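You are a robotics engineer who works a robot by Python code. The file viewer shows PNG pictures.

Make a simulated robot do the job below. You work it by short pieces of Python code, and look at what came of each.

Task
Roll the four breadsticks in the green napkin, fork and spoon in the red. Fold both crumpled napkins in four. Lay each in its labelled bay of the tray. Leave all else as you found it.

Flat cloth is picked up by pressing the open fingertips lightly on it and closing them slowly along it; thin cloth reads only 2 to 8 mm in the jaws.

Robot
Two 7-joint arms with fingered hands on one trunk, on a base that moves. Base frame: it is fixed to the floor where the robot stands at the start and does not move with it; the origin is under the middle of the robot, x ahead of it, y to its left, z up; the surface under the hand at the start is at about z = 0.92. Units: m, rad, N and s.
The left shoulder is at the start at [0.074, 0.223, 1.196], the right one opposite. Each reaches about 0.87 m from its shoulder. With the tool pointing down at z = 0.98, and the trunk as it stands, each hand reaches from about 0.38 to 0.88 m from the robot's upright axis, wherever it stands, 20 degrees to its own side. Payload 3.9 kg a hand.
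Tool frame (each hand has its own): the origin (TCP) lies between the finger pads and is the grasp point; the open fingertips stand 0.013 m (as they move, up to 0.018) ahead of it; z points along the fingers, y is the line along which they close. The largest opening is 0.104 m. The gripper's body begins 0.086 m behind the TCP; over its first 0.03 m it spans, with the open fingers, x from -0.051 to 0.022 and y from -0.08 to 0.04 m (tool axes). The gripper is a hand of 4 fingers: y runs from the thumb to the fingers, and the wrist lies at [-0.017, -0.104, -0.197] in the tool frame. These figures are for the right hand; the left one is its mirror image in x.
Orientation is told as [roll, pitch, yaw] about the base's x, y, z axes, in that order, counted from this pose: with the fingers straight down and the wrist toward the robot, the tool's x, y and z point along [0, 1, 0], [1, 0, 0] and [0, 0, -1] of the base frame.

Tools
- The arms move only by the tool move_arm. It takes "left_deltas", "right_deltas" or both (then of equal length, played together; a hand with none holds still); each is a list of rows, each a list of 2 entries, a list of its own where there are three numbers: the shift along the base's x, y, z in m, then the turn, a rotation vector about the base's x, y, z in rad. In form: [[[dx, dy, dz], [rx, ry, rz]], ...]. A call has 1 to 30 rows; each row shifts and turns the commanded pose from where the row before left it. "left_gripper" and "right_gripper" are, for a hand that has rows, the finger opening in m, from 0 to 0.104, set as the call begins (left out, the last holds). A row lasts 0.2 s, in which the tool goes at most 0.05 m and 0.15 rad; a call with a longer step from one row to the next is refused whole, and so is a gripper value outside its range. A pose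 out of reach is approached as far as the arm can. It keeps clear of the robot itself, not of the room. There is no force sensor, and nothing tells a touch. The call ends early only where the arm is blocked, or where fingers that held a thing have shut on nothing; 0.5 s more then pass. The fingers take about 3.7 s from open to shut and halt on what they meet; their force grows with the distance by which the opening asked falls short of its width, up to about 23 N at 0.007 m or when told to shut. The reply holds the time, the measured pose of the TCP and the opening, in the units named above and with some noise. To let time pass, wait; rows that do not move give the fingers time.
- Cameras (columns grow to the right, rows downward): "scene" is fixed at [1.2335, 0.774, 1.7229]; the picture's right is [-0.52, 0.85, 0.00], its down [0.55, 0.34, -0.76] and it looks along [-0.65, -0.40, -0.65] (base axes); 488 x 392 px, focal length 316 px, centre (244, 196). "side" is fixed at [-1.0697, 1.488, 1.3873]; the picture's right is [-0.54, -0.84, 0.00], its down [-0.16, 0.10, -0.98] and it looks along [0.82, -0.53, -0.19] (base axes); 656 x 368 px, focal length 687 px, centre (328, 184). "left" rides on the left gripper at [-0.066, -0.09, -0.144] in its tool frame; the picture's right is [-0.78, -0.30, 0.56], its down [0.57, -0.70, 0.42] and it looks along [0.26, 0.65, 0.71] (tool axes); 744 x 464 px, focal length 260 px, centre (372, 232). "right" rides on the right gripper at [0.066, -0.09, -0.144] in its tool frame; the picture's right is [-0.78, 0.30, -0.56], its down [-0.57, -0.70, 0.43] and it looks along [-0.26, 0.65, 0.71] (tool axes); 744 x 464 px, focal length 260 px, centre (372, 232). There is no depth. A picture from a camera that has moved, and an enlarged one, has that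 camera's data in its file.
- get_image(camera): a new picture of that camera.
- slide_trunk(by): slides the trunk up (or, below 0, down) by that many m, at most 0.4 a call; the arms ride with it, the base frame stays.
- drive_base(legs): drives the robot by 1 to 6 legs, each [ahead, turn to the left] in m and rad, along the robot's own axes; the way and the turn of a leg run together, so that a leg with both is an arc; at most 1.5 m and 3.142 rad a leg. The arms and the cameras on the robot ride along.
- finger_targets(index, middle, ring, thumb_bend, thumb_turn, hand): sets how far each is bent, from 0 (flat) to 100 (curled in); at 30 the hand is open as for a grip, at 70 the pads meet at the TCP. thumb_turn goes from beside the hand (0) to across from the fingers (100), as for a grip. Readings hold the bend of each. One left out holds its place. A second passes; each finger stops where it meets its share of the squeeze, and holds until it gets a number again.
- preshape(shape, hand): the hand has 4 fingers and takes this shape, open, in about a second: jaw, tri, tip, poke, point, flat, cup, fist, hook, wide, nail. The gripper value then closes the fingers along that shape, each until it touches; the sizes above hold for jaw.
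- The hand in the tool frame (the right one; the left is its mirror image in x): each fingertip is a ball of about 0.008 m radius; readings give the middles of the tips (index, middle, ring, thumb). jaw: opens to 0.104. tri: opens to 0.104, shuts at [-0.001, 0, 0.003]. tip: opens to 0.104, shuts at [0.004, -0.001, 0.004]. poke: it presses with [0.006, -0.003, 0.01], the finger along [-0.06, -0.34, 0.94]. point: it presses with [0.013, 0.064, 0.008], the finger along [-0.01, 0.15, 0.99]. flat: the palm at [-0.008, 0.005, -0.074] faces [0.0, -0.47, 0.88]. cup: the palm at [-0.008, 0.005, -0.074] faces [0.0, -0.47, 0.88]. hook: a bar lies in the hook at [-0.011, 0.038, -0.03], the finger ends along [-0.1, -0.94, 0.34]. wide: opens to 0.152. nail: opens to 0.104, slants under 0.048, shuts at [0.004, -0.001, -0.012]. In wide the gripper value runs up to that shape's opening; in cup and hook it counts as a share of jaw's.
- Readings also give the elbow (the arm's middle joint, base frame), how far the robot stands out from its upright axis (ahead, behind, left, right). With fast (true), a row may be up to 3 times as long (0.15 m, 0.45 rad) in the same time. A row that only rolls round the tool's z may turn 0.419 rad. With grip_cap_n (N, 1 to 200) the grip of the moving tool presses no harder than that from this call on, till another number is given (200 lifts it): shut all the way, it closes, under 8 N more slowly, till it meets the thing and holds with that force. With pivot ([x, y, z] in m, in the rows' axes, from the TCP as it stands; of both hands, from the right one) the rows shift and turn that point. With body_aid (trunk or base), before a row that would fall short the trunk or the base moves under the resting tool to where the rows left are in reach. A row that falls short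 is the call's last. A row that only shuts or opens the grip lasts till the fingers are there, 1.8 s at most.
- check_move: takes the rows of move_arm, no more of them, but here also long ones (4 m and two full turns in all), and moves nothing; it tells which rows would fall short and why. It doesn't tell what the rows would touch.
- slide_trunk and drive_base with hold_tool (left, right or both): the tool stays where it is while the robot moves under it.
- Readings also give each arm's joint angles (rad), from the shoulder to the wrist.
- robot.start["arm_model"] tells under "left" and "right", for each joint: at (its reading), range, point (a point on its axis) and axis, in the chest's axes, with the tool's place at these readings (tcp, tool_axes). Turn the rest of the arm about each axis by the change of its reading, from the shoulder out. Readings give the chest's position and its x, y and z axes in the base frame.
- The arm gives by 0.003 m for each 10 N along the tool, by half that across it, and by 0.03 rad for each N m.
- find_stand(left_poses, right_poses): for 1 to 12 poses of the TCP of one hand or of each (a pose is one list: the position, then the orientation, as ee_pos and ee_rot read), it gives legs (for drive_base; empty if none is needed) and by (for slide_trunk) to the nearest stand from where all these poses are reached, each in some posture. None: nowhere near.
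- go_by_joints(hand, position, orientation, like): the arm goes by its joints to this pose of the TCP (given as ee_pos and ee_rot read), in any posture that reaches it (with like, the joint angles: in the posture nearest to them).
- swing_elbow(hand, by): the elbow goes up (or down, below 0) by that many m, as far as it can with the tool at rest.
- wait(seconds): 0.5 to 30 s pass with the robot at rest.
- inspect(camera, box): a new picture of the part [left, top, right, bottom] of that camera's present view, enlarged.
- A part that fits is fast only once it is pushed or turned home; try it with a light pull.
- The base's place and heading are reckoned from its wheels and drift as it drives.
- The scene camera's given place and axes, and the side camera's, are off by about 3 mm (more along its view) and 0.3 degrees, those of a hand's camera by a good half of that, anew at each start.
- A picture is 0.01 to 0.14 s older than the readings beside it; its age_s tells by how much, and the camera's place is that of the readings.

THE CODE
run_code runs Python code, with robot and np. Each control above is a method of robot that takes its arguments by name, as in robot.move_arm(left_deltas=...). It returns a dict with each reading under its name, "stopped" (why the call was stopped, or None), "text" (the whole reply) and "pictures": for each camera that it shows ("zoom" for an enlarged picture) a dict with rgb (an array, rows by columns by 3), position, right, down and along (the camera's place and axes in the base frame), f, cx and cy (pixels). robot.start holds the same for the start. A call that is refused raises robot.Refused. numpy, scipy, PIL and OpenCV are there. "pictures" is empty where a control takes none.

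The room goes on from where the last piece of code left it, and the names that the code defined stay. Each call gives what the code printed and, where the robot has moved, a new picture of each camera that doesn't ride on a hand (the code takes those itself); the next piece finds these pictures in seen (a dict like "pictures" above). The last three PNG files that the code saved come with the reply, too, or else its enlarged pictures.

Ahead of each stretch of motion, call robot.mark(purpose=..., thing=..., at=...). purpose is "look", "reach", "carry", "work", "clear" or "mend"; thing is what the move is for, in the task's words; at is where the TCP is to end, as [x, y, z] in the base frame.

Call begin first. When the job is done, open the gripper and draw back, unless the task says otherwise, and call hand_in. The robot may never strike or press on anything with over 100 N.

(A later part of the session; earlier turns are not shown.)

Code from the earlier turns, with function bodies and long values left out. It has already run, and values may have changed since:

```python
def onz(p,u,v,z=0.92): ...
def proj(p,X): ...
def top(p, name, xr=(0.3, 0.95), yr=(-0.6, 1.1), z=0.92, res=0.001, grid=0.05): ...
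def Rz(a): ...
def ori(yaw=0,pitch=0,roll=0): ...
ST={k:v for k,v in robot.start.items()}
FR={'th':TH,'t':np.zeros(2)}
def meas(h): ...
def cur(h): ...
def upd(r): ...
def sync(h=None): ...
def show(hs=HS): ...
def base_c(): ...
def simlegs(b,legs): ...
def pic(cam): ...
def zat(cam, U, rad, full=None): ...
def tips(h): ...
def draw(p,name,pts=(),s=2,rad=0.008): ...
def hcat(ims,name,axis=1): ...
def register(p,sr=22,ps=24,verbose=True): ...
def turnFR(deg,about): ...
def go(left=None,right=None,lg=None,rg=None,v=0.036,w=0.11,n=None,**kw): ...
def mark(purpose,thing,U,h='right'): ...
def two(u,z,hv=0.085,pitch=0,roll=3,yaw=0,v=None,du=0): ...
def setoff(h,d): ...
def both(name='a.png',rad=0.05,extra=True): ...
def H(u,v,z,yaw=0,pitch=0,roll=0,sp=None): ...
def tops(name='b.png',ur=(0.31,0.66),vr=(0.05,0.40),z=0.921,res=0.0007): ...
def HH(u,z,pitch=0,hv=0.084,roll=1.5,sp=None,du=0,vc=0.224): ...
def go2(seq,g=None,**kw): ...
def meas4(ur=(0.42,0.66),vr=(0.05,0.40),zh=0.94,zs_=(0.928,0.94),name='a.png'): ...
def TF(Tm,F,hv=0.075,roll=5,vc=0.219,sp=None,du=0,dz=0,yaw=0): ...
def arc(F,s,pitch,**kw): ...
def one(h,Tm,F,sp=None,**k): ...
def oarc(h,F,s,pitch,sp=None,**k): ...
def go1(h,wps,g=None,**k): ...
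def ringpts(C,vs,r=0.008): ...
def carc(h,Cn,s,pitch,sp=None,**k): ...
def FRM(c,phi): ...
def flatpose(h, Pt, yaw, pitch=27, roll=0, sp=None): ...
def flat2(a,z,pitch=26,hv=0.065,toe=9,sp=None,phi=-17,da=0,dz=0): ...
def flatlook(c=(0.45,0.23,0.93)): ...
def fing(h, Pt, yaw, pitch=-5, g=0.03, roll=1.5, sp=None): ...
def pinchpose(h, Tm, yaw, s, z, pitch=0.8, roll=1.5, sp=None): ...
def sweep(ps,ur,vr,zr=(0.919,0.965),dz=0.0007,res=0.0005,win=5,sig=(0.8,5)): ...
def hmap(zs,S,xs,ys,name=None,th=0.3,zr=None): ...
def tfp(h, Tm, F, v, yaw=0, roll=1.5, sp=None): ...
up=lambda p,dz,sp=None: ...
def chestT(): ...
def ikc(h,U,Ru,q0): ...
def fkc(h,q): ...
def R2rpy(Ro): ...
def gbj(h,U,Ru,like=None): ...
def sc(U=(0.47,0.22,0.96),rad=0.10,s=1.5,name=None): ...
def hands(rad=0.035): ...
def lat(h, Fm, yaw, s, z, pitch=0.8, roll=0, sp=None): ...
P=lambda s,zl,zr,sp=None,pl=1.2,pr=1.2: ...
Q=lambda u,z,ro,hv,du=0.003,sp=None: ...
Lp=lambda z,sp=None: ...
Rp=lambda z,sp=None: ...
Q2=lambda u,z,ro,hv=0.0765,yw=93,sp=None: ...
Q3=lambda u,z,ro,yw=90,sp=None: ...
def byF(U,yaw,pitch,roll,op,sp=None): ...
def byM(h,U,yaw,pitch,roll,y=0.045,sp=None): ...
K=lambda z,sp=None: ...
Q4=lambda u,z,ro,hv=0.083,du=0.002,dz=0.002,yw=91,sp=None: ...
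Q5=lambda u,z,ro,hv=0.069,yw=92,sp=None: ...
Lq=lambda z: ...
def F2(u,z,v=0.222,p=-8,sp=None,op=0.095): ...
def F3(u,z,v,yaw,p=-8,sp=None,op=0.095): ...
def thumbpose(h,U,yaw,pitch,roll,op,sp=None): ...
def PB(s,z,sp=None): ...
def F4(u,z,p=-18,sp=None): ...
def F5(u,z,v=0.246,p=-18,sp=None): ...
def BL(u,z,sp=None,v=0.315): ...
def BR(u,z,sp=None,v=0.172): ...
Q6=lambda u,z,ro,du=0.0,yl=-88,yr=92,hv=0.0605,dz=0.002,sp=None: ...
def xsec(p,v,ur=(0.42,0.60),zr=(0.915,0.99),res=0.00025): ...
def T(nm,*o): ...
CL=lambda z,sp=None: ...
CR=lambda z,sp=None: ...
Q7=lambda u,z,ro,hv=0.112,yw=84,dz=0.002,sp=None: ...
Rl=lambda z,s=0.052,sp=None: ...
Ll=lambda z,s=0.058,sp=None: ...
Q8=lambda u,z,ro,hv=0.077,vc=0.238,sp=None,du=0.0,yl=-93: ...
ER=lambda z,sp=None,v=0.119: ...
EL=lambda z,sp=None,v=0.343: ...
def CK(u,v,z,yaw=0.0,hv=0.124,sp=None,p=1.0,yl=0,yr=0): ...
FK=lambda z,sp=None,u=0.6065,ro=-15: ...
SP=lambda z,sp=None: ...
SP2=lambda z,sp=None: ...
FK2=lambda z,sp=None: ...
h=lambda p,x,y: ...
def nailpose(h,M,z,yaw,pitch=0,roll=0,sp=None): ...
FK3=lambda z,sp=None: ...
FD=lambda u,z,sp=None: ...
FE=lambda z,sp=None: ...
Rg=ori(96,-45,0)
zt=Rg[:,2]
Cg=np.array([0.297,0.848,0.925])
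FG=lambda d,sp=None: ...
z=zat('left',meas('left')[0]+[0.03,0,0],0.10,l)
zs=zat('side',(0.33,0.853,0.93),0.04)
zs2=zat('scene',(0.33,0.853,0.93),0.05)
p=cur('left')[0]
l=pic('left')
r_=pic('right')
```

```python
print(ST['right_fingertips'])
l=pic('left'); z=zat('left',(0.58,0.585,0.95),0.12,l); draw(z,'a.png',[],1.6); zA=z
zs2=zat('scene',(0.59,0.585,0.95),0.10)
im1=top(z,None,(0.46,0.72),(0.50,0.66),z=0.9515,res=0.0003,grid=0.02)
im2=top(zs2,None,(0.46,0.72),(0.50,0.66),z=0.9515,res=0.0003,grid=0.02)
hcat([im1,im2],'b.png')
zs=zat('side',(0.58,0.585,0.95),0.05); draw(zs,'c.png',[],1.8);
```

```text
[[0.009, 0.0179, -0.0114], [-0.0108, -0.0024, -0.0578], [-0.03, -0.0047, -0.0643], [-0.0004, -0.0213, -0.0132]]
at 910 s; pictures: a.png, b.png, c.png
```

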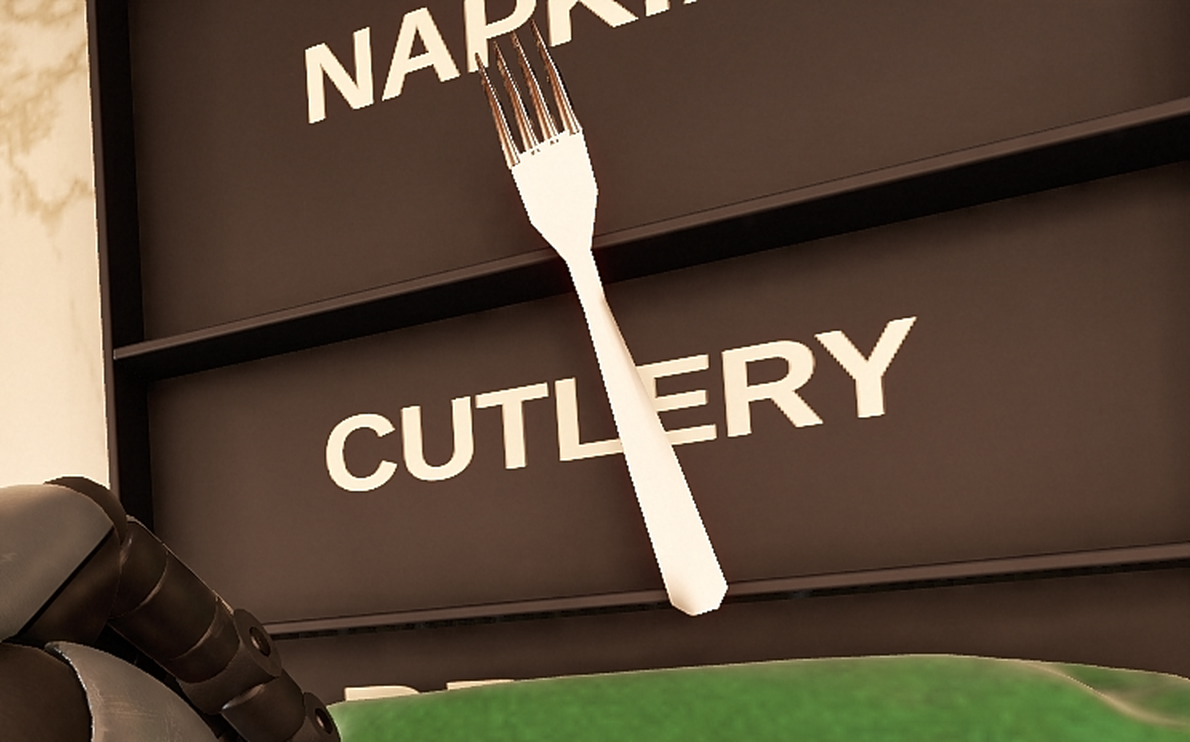

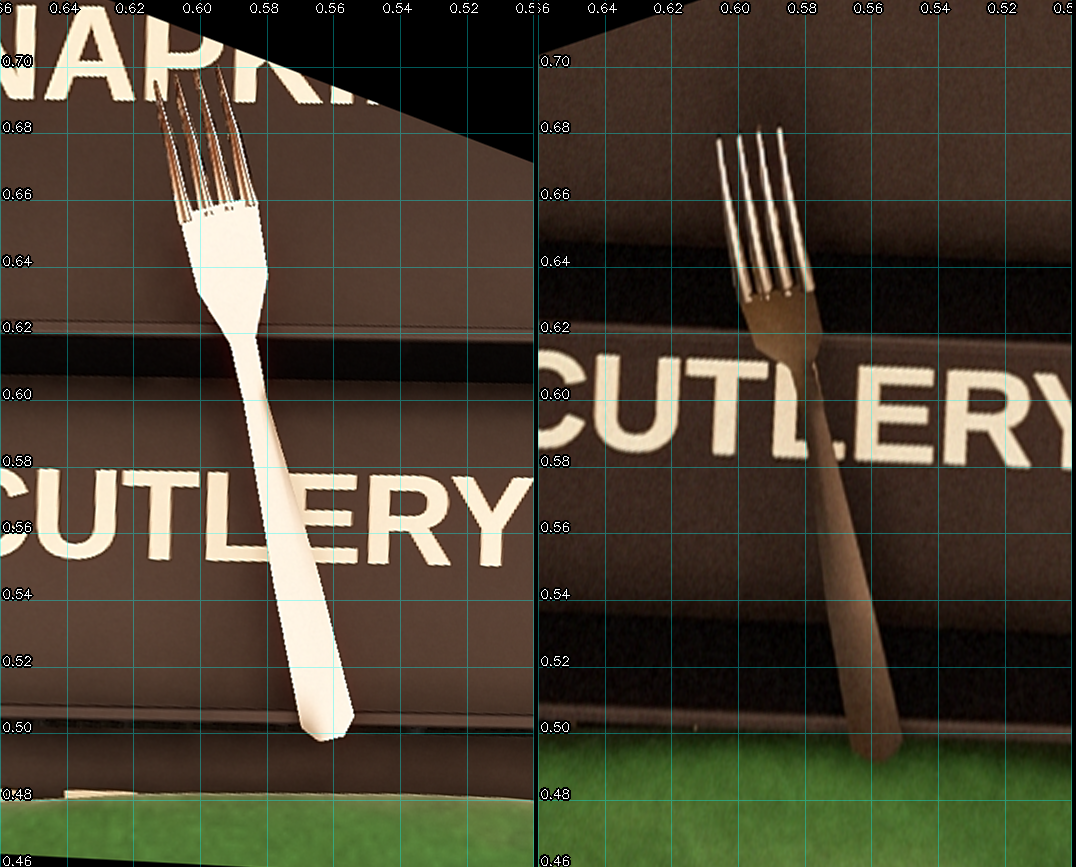

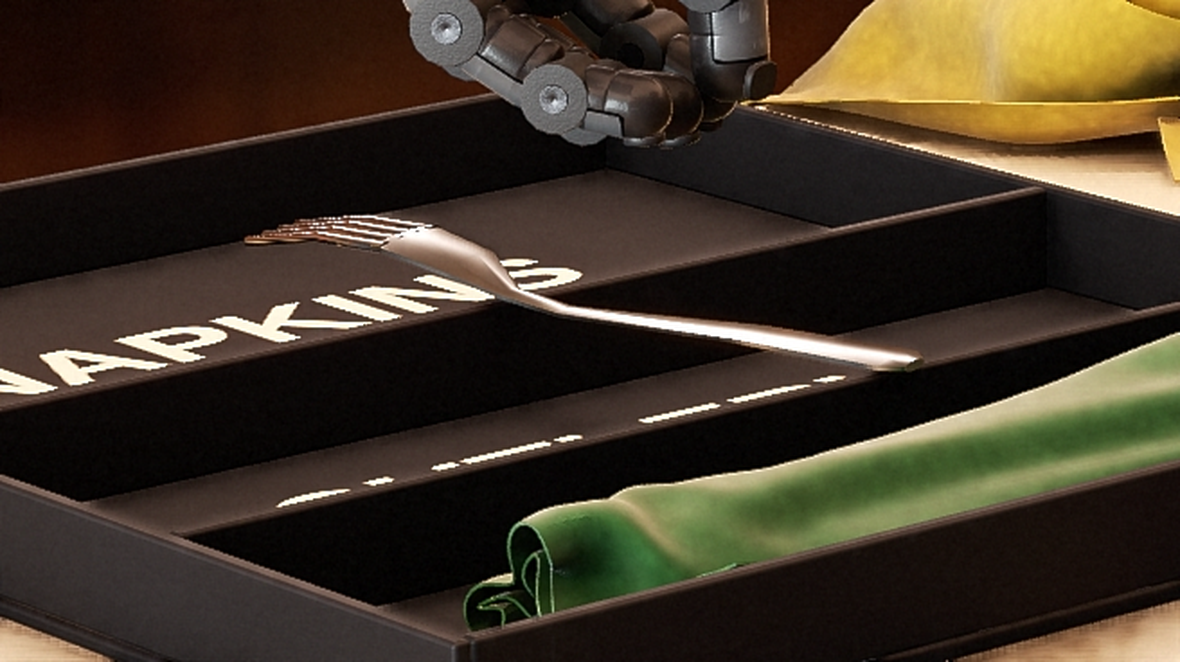

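```python
FT=lambda z,sp=None: H(0.590,0.5812,z,101.5,0,-7,sp)
mark('mend','fork',FT(0.96)[0],'left')
go1('left',[H(0.575,0.588,1.0,95,-3,-6),FT(0.961,0.012)],0.034,grip_cap_n=12)
print(np.round(tips('left'),4))
l=pic('left'); z=zat('left',meas('left')[0],0.07,l); draw(z,'a.png',[],1.6); zB=z
zs=zat('side',(0.58,0.585,0.95),0.05); draw(zs,'b.png',[],1.8)
zs2=zat('scene',(0.59,0.585,0.95),0.05); draw(zs2,'c.png',[],2);
```

```text
left t=913.7 [0.5902 0.5814 0.9617] [101.4  -0.2  -7. ] err [0.2 0.2 0.7] w 0.0336 bend [57.0, 57.0, 57.0, 57.0, 100.0] q [ 1.58  1.14 -1.8   1.66  1.34 -1.63  2.65] elb [0.28 0.64 1.27]
[[0.5941 0.6074 0.9587]
 [0.5756 0.6044 0.9564]
 [0.5536 0.5997 0.9569]
 [0.5959 0.5554 0.9588]]
at 914 s; pictures: scene, side, a.png, b.png, c.png
```

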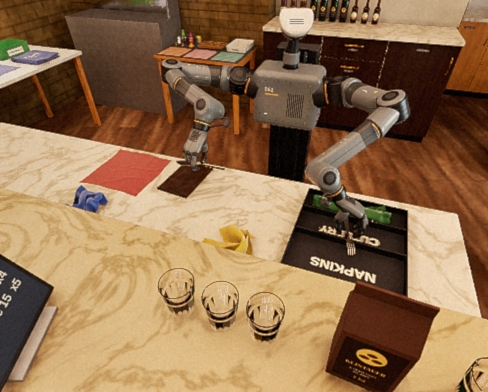

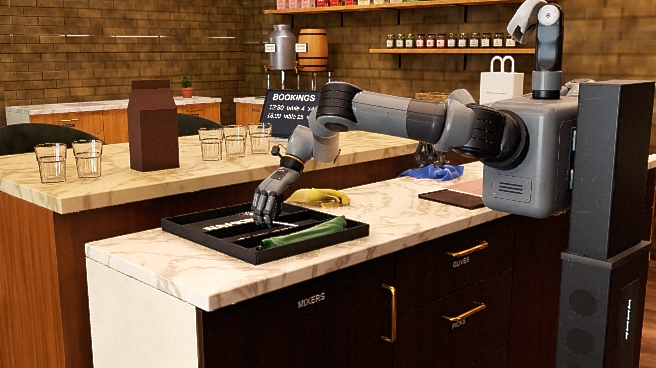

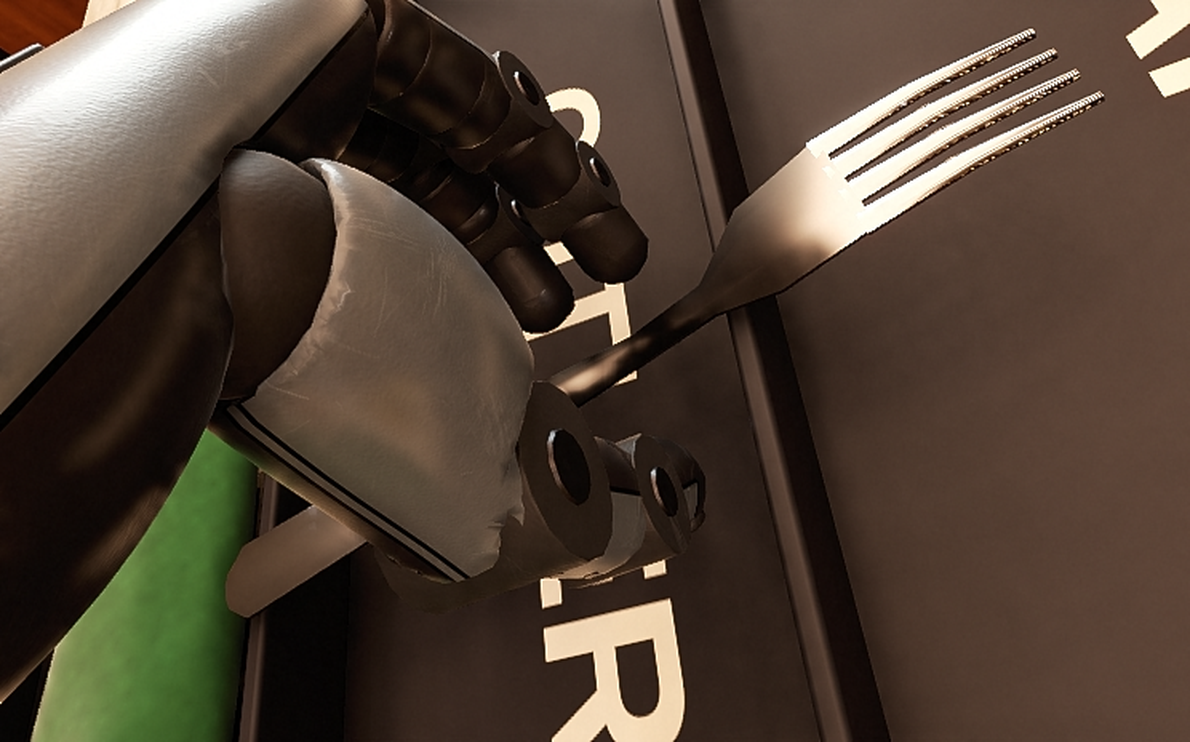

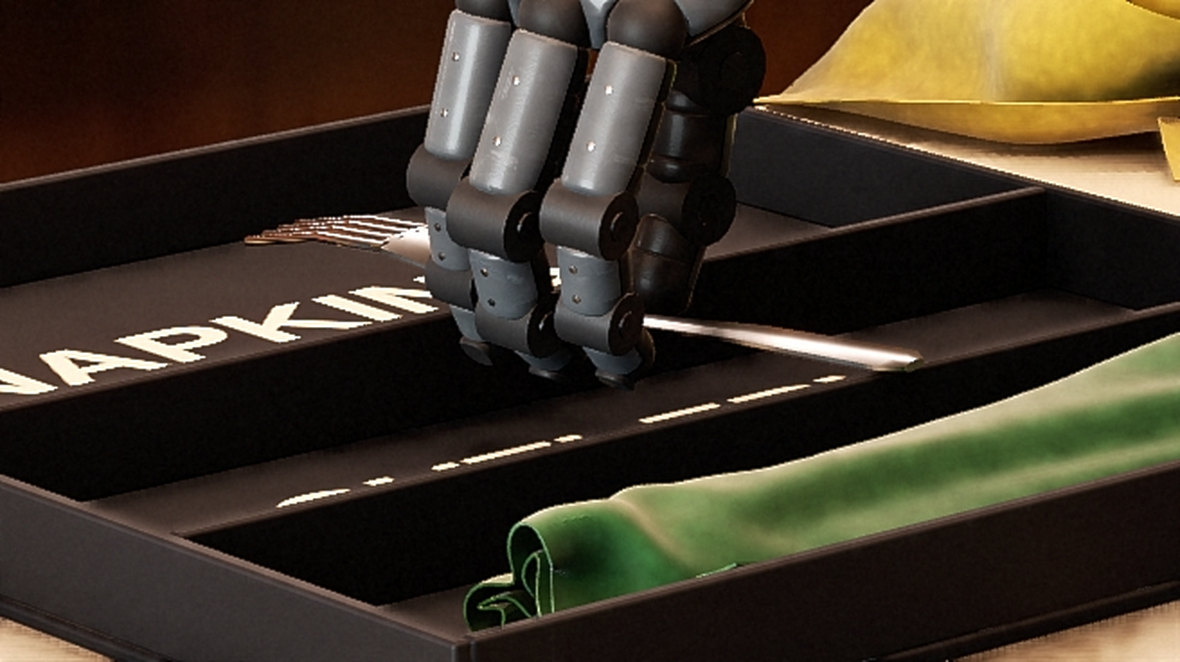

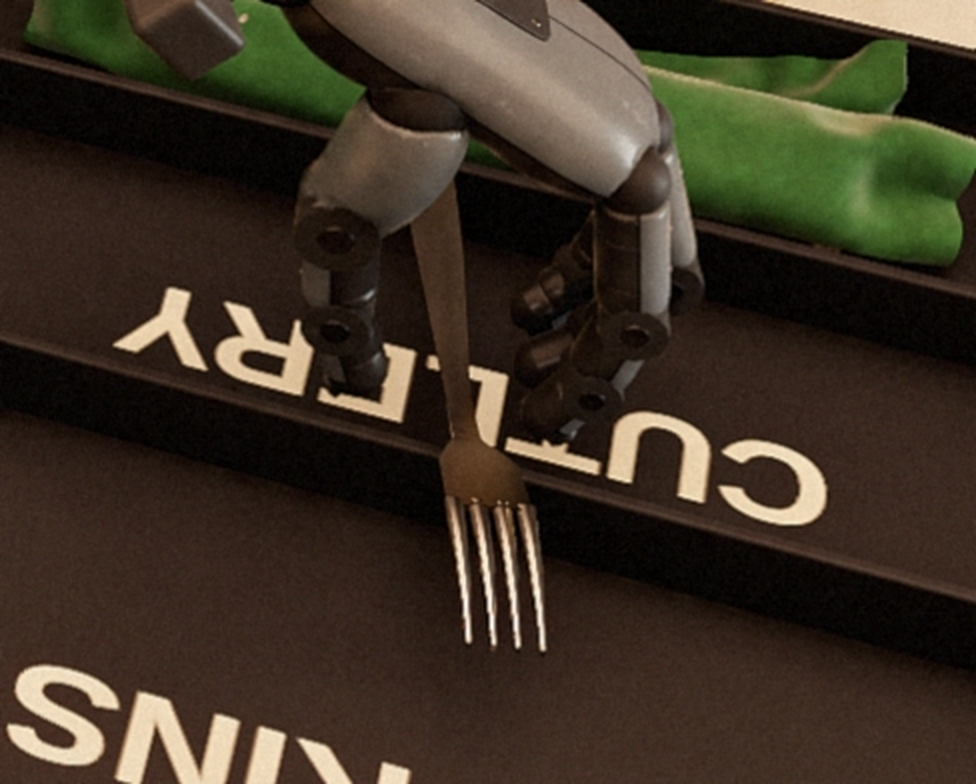

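```python
h6=lambda p,x,y:(p,x/1.6,y/1.6)
T('baseL',h6(zA,511,168),h6(zB,806,146))
T('baseR',h6(zA,583,131),h6(zB,867,234))
T('shL',h6(zA,530,223),h6(zB,733,211))
T('shR',h6(zA,599,190),h6(zB,781,292))
T('neckR',h6(zA,591,250),h6(zB,718,316))
T('endR',h6(zA,727,588),h6(zB,246,618))
T('endL',h6(zA,669,601),h6(zB,243,545))
tp=tips('left'); print(np.round(proj(zs,tp)*1.8))
zs3=zat('side',(0.59,0.585,0.955),0.02)
for k,(x,y) in dict(baseL=(383,245),baseR=(433,226),endL=(880,366),endR=(921,357)).items(): print(k,np.round(onz(zs,x/1.8,y/1.8,0.95),4))
```

```text
baseL [0.6412 0.6055 0.9702] [0.4 0.4]
baseR [0.646  0.584  0.9705] [0.4 0.4]
shL [0.6245 0.6012 0.9661] [0. 0.]
shR [0.6289 0.581  0.967 ] [0.5 0.5]
neckR [0.615  0.5844 0.9597] [0.6 0.6]
endR [0.5047 0.556  0.959 ] [0.6 0.6]
endL [0.5025 0.5714 0.9592] [0.1 0.1]
[[480. 301.]
 [540. 322.]
 [616. 333.]
 [642. 262.]]
baseL [0.6821 0.5667 0.95  ]
baseR [0.689  0.5451 0.95  ]
endL [0.5067 0.5589 0.95  ]
endR [0.5061 0.5464 0.95  ]
at 914 s; pictures: 2719_zoom.png
```

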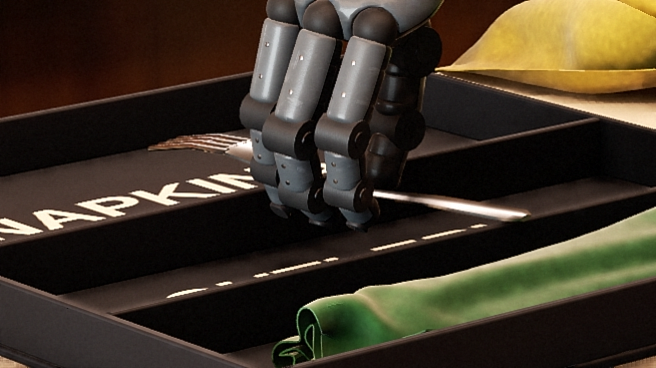

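```python
FT=lambda z,sp=None: H(0.590,0.5822,z,101.5,0,-6,sp)
try: go([FT(0.966)],None,n=2)
except RuntimeError as e: print(e)
r=upd(robot.move_arm(left_deltas=[[[0,0,0],[0,0,0]]],left_gripper=0.0,grip_cap_n=12)); show(['left'])
print(np.round(ST['left_fingertips'],4))
l=pic('left'); z=zat('left',meas('left')[0],0.07,l); draw(z,'a.png',[],1.6)
zs=zat('side',(0.58,0.585,0.95),0.05); draw(zs,'b.png',[],1.8)
zs2=zat('scene',(0.59,0.585,0.95),0.05); draw(zs2,'c.png',[],2);
```

```text
left t=914.8 [0.5901 0.5822 0.9663] [101.4  -0.3  -6.1] err [0.1 0.  0.3] w 0.0336 bend [57.0, 57.0, 57.0, 57.0, 100.0] q [ 1.59  1.14 -1.79  1.65  1.35 -1.64  2.62] elb [0.28 0.64 1.27]
left t=917.2 [0.5896 0.582  0.9667] [101.4  -0.3  -6.1] err [-0.4 -0.2  0.7] w 0.0135 bend [66.0, 68.0, 70.0, 62.0, 100.0] q [ 1.59  1.14 -1.79  1.66  1.35 -1.65  2.63] elb [0.28 0.64 1.27]
[[-0.0076  0.0126  0.0034]
 [ 0.0106  0.0101  0.0037]
 [ 0.0301  0.0074 -0.0003]
 [ 0.0003 -0.0191  0.003 ]]
at 917 s; pictures: scene, side, a.png, b.png, c.png
```

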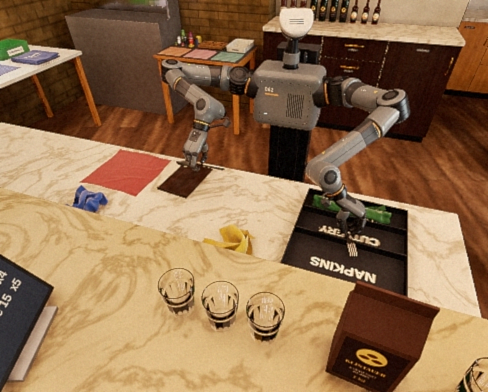

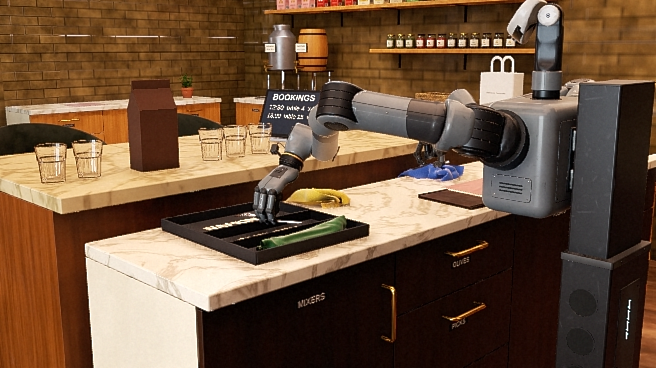

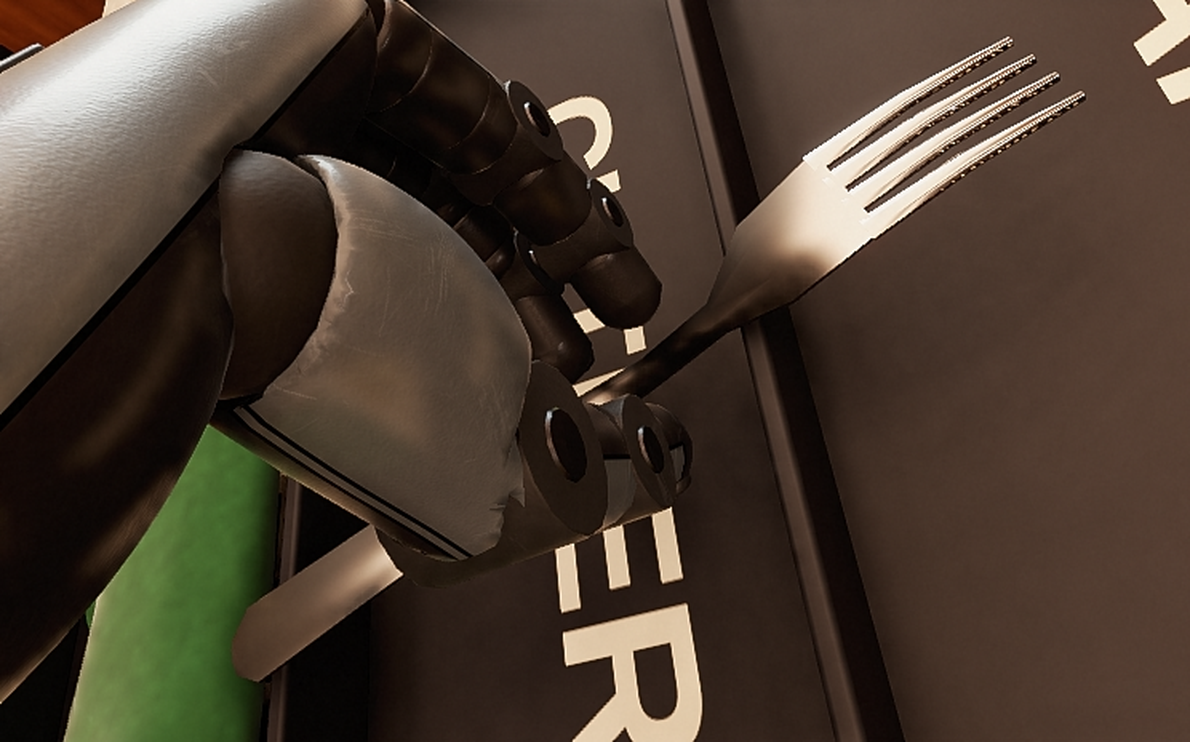

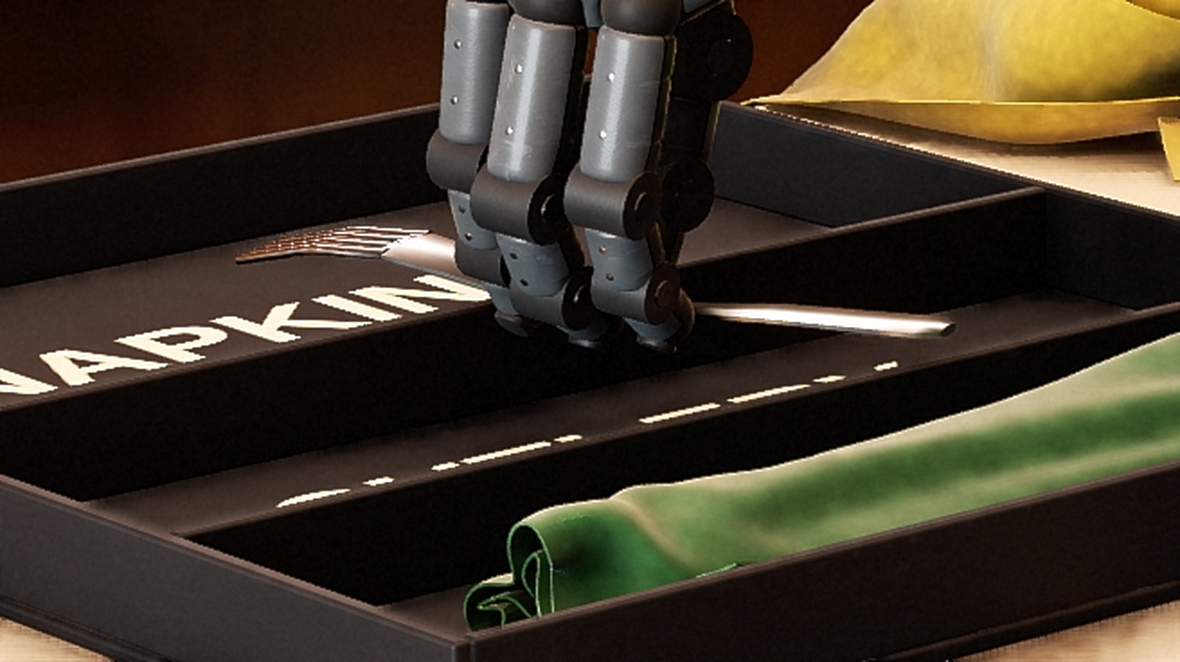

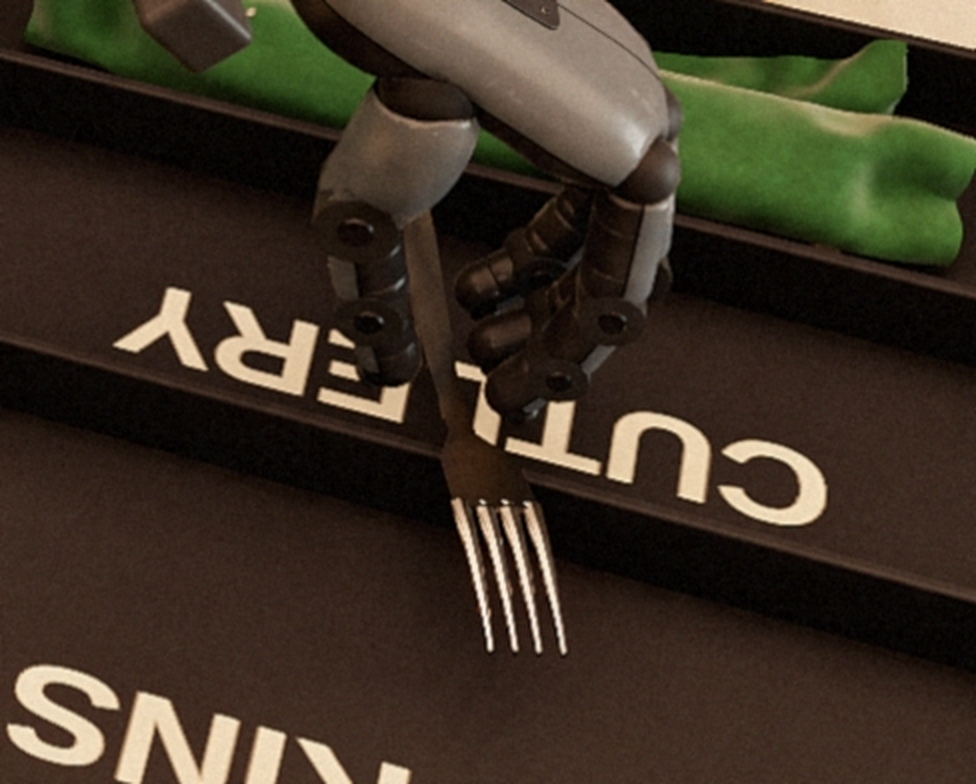

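```python
mark('carry','fork',FT(0.996)[0],'left')
try: go([FT(0.996)],None,n=6)
except RuntimeError as e: print(e)
print(np.round(ST['left_fingertips'],4))
l=pic('left'); z=zat('left',meas('left')[0],0.07,l); draw(z,'a.png',[],1.6)
zs=zat('side',(0.58,0.585,0.98),0.05); draw(zs,'b.png',[],1.8)
```

```text
left t=918.8 [0.5904 0.5827 0.9967] [101.4   0.1  -6. ] err [0.4 0.5 0.7] w 0.0135 bend [66.0, 68.0, 70.0, 62.0, 100.0] q [ 1.63  1.16 -1.76  1.66  1.37 -1.7   2.6 ] elb [0.27 0.64 1.28]
[[-0.0076  0.0126  0.0034]
 [ 0.0106  0.0101  0.0037]
 [ 0.0301  0.0074 -0.0003]
 [ 0.0003 -0.0191  0.003 ]]
at 919 s; pictures: scene, side, a.png, b.png
```

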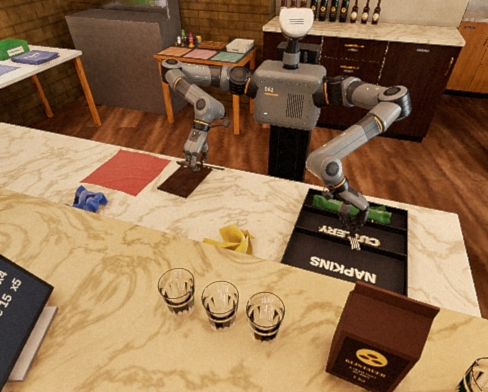

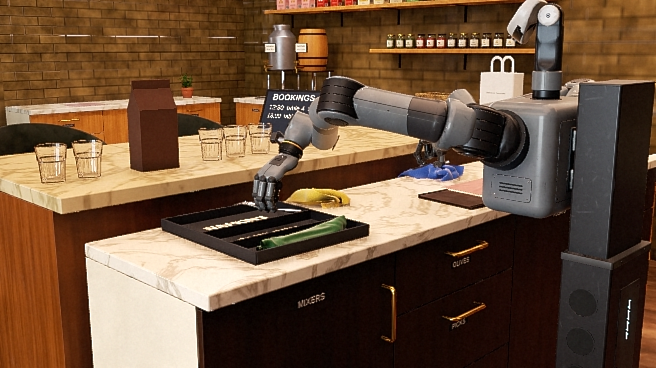

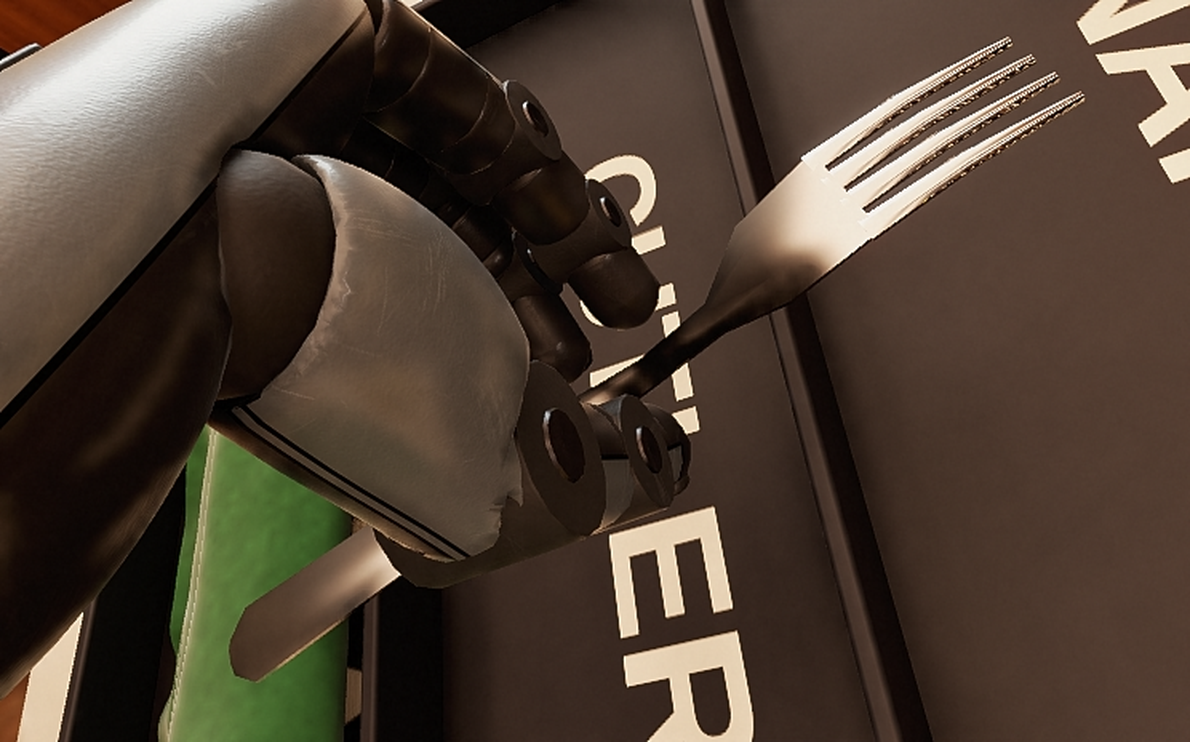

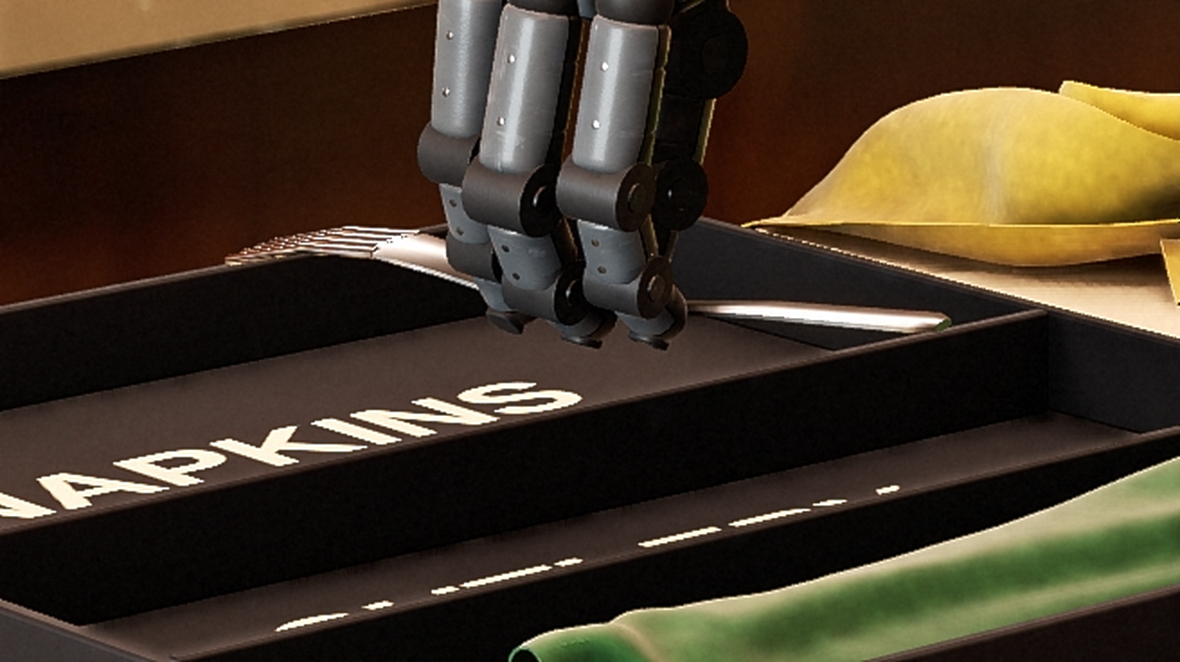

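```python
r_=pic('right'); z=zat('right',meas('right')[0]+ori(-10,0,0)@ori(-16,0,0).T@np.array([0,0.005,0.005]),0.07,r_); draw(z,'a.png',[],1.5)
b=base_c(); print(b, ST['stands out'], ST['right_grip_width'])
from scipy.optimize import fsolve
def solve(b,tgt,a0,a2):
    f=lambda x: simlegs(b,[[a0,x[0]],[x[1],0],[a2,x[2]]])-np.array(tgt)
    x=fsolve(f,[-1.7,0.5,1.7]); return [[a0,float(x[0])],[float(x[1]),0.0],[a2,float(x[2])]]
for a0,a2 in [(0,0),(-0.08,0),(-0.12,0.05),(-0.15,0.1)]:
    print(np.round(solve(b,(-0.10,-0.36,0.0),a0,a2),3))
```

```text
[-0.0236  0.231   0.0041] [0.71, 0.24, 0.48, 0.56] 0.0234
[[ 0.    -1.704]
 [ 0.596  0.   ]
 [ 0.     1.699]]
[[-0.08  -1.617]
 [ 0.643  0.   ]
 [ 0.     1.612]]
[[-0.12  -1.627]
 [ 0.637  0.   ]
 [ 0.05   1.623]]
[[-0.15  -1.648]
 [ 0.625  0.   ]
 [ 0.1    1.644]]
at 919 s; pictures: a.png
```

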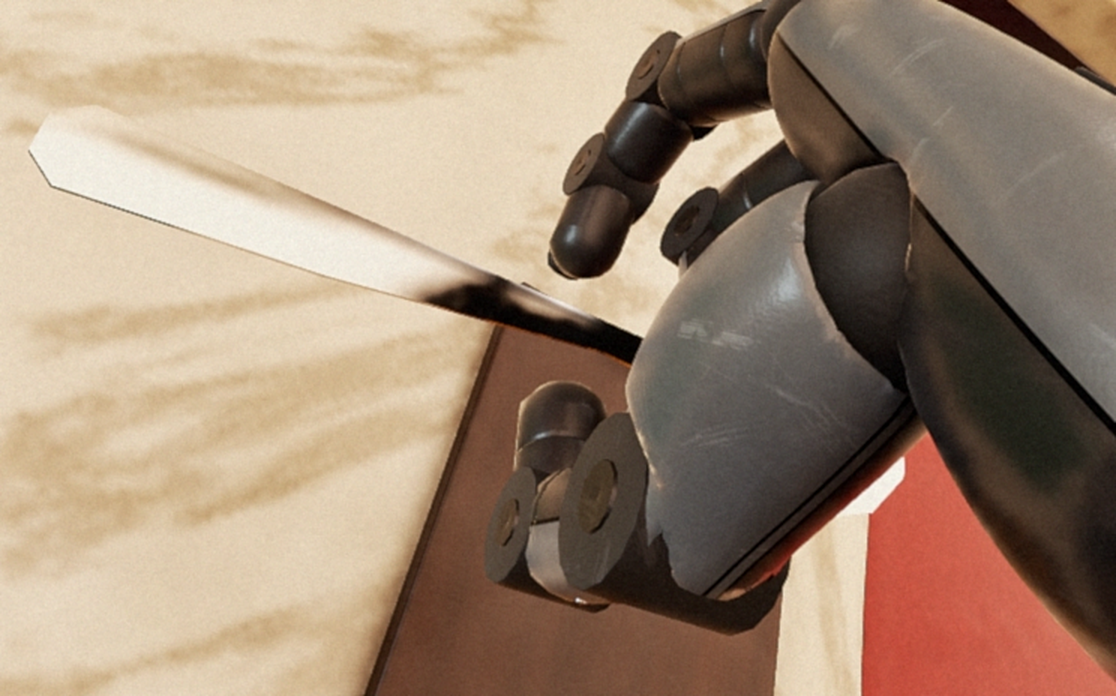

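```python
mark('carry','fork and spoon',(0.47,0.52,1.04),'left')
go([H(0.55,0.565,1.03,75,0,-6),H(0.49,0.50,1.04,15,0,-6)],None,v=0.03,w=0.1)
legs=solve(base_c(),(-0.10,-0.36,0.0),-0.08,0)
mark('carry','fork and spoon',(0.42,-0.59,1.03),'right')
r=upd(robot.drive_base(legs=legs)); sync(); show(); print(base_c())
l=pic('left'); r_=pic('right'); hcat([l['rgb'],r_['rgb']],'a.png',0)
cl=register(l); cr=register(r_)
```

```text
left t=922.4 [0.4901 0.5002 1.0414] [15.2  0.1 -5.9] err [0.1 0.2 1.4] w 0.0135 bend [66.0, 68.0, 70.0, 62.0, 100.0] q [ 1.63  1.83 -1.74  2.44  1.02 -0.99  1.47] elb [0.11 0.72 1.3 ]
left t=934.0 [ 0.3856 -0.0982  1.041 ] [15.8 -0.  -6. ] err [0. 0. 0.] w 0.0129 bend [67.0, 67.0, 70.0, 62.0, 100.0] q [ 1.63  1.83 -1.73  2.44  1.02 -0.99  1.47] elb [-0.    0.12  1.3 ]
right t=934.0 [ 0.4033 -0.5975  1.0295] [-9.3 -0.1  0. ] err [0. 0. 0.] w 0.0232 bend [72.0, 100.0, 100.0, 50.0, 100.0] q [ 1.11  1.58 -1.12  2.4   0.98 -1.25  1.43] elb [ 0.07 -0.86  1.25]
[-0.1293 -0.3748  0.0161]
n 113 span [ 0.59 -0.29] [0.73 0.04] median shift mm [ 8.3 -5.7] cam mm [12.3  3.2 -1.7] rot deg [ 0.12  0.03 -1.56] rms 0.36
n 215 span [ 0.36 -0.69] [ 0.73 -0.47] median shift mm [19.6  8.3] cam mm [21.8  8.6  2.5] rot deg [ 0.03  0.49 -0.07] rms 0.18
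at 934 s; pictures: scene, side, a.png
```

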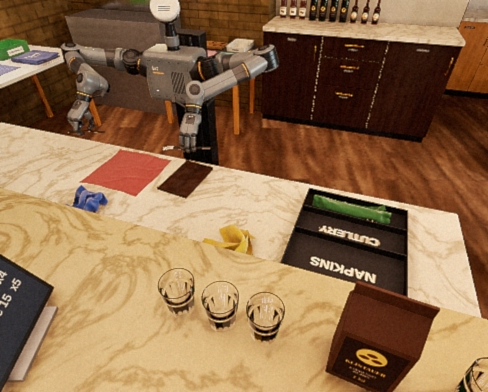

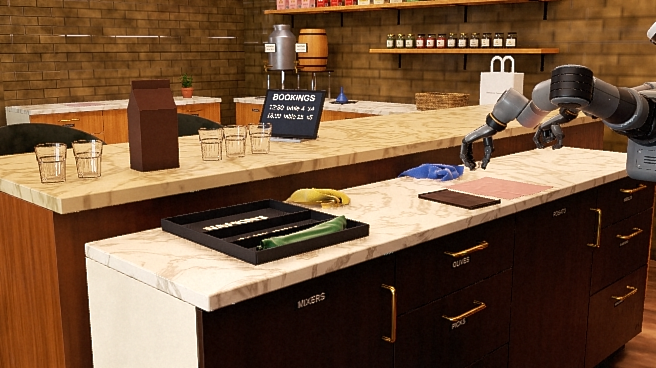

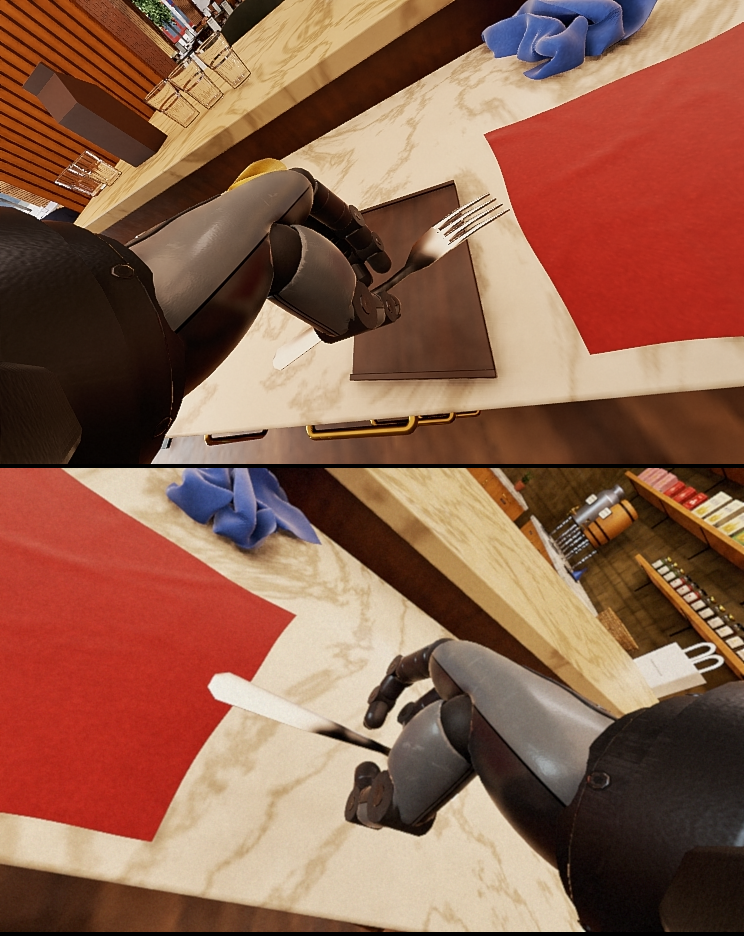

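```python
def shiftFR(d): FR['t']=FR['t']-(Rz(FR['th'])@np.array([d[0],d[1],0]))[:2]
turnFR(0.6,(0.32,-0.345)); shiftFR((0.017,0.006))
l=pic('left'); r_=pic('right'); cl=register(l); cr=register(r_); print(base_c())
zs=zat('scene',(0.49,-0.36,0.92),0.17)
hcat([top(q,None,(0.32,0.68),(-0.54,-0.18),0.921,0.0007,0.02) for q in (l,r_,zs)],'a.png');
```

```text
n 103 span [ 0.36 -0.29] [0.73 0.05] median shift mm [-9.5 -8. ] cam mm [-6.  -2.6 -2. ] rot deg [ 0.1   0.02 -1.01] rms 0.26
n 249 span [ 0.36 -0.75] [ 0.73 -0.31] median shift mm [5.  5.1] cam mm [6.6 3.  2.6] rot deg [-0.05  0.52  0.53] rms 0.21
[-0.1126 -0.3641  0.0057]
at 934 s; pictures: a.png
```

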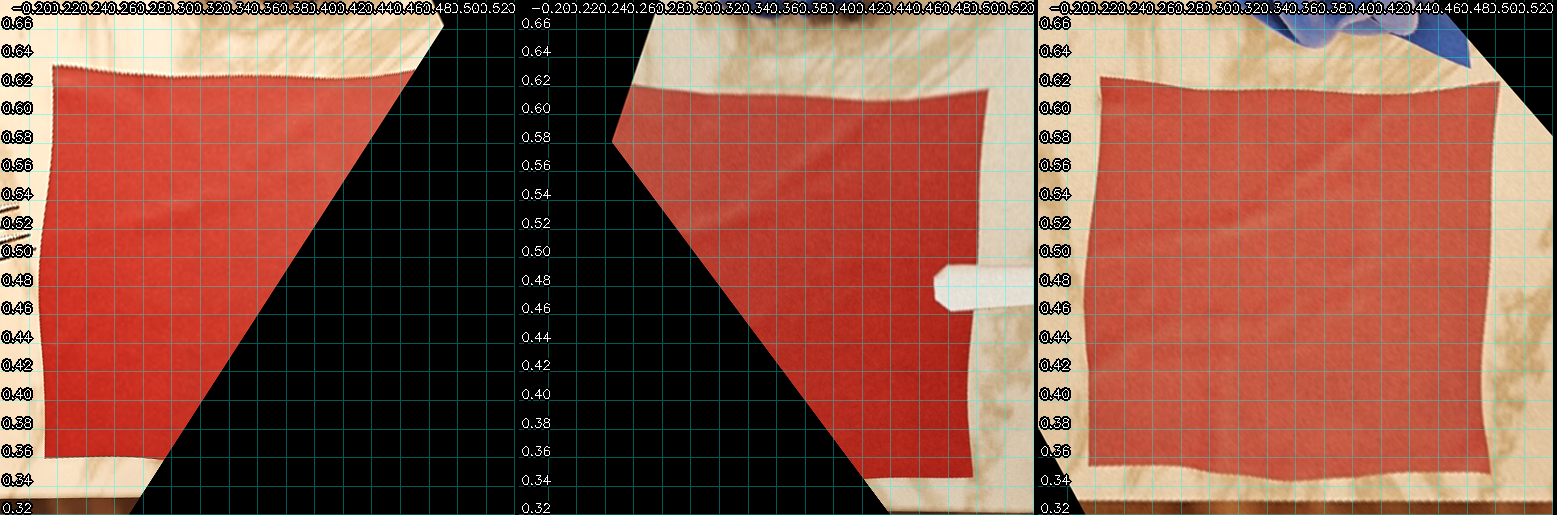

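```python
SR=lambda z,sp=None: nailpose('right',(0.510,-0.363),z,-15,0,0,sp)
mark('carry','spoon',SR(0.92)[0],'right')
go(None,[SR(0.96),SR(0.921,0.012)],v=0.03)
r_=pic('right'); cr=register(r_)
zs=zat('scene',(0.49,-0.36,0.92),0.17)
hcat([top(q,None,(0.40,0.68),(-0.54,-0.18),0.927,0.0005,0.02) for q in (r_,zs)],'a.png')
zd=zat('side',(0.51,-0.36,0.93),0.06); draw(zd,'b.png',[],1.8);
```

```text
right t=936.7 [ 0.5095 -0.3678  0.9208] [-15.1  -0.   -0.2] err [ 0.1 -0.  -0.2] w 0.0234 bend [72.0, 100.0, 100.0, 50.0, 100.0] q [ 1.27  0.62 -1.4   1.7   0.72 -1.46  1.71] elb [ 0.25 -0.66  1.15]
n 48 span [ 0.57 -0.74] [ 0.73 -0.2 ] median shift mm [1.1 5.8] cam mm [ 2.2  3.9 -0.9] rot deg [ 0.18 -0.03  0.37] rms 0.25
at 937 s; pictures: scene, side, a.png, b.png
```

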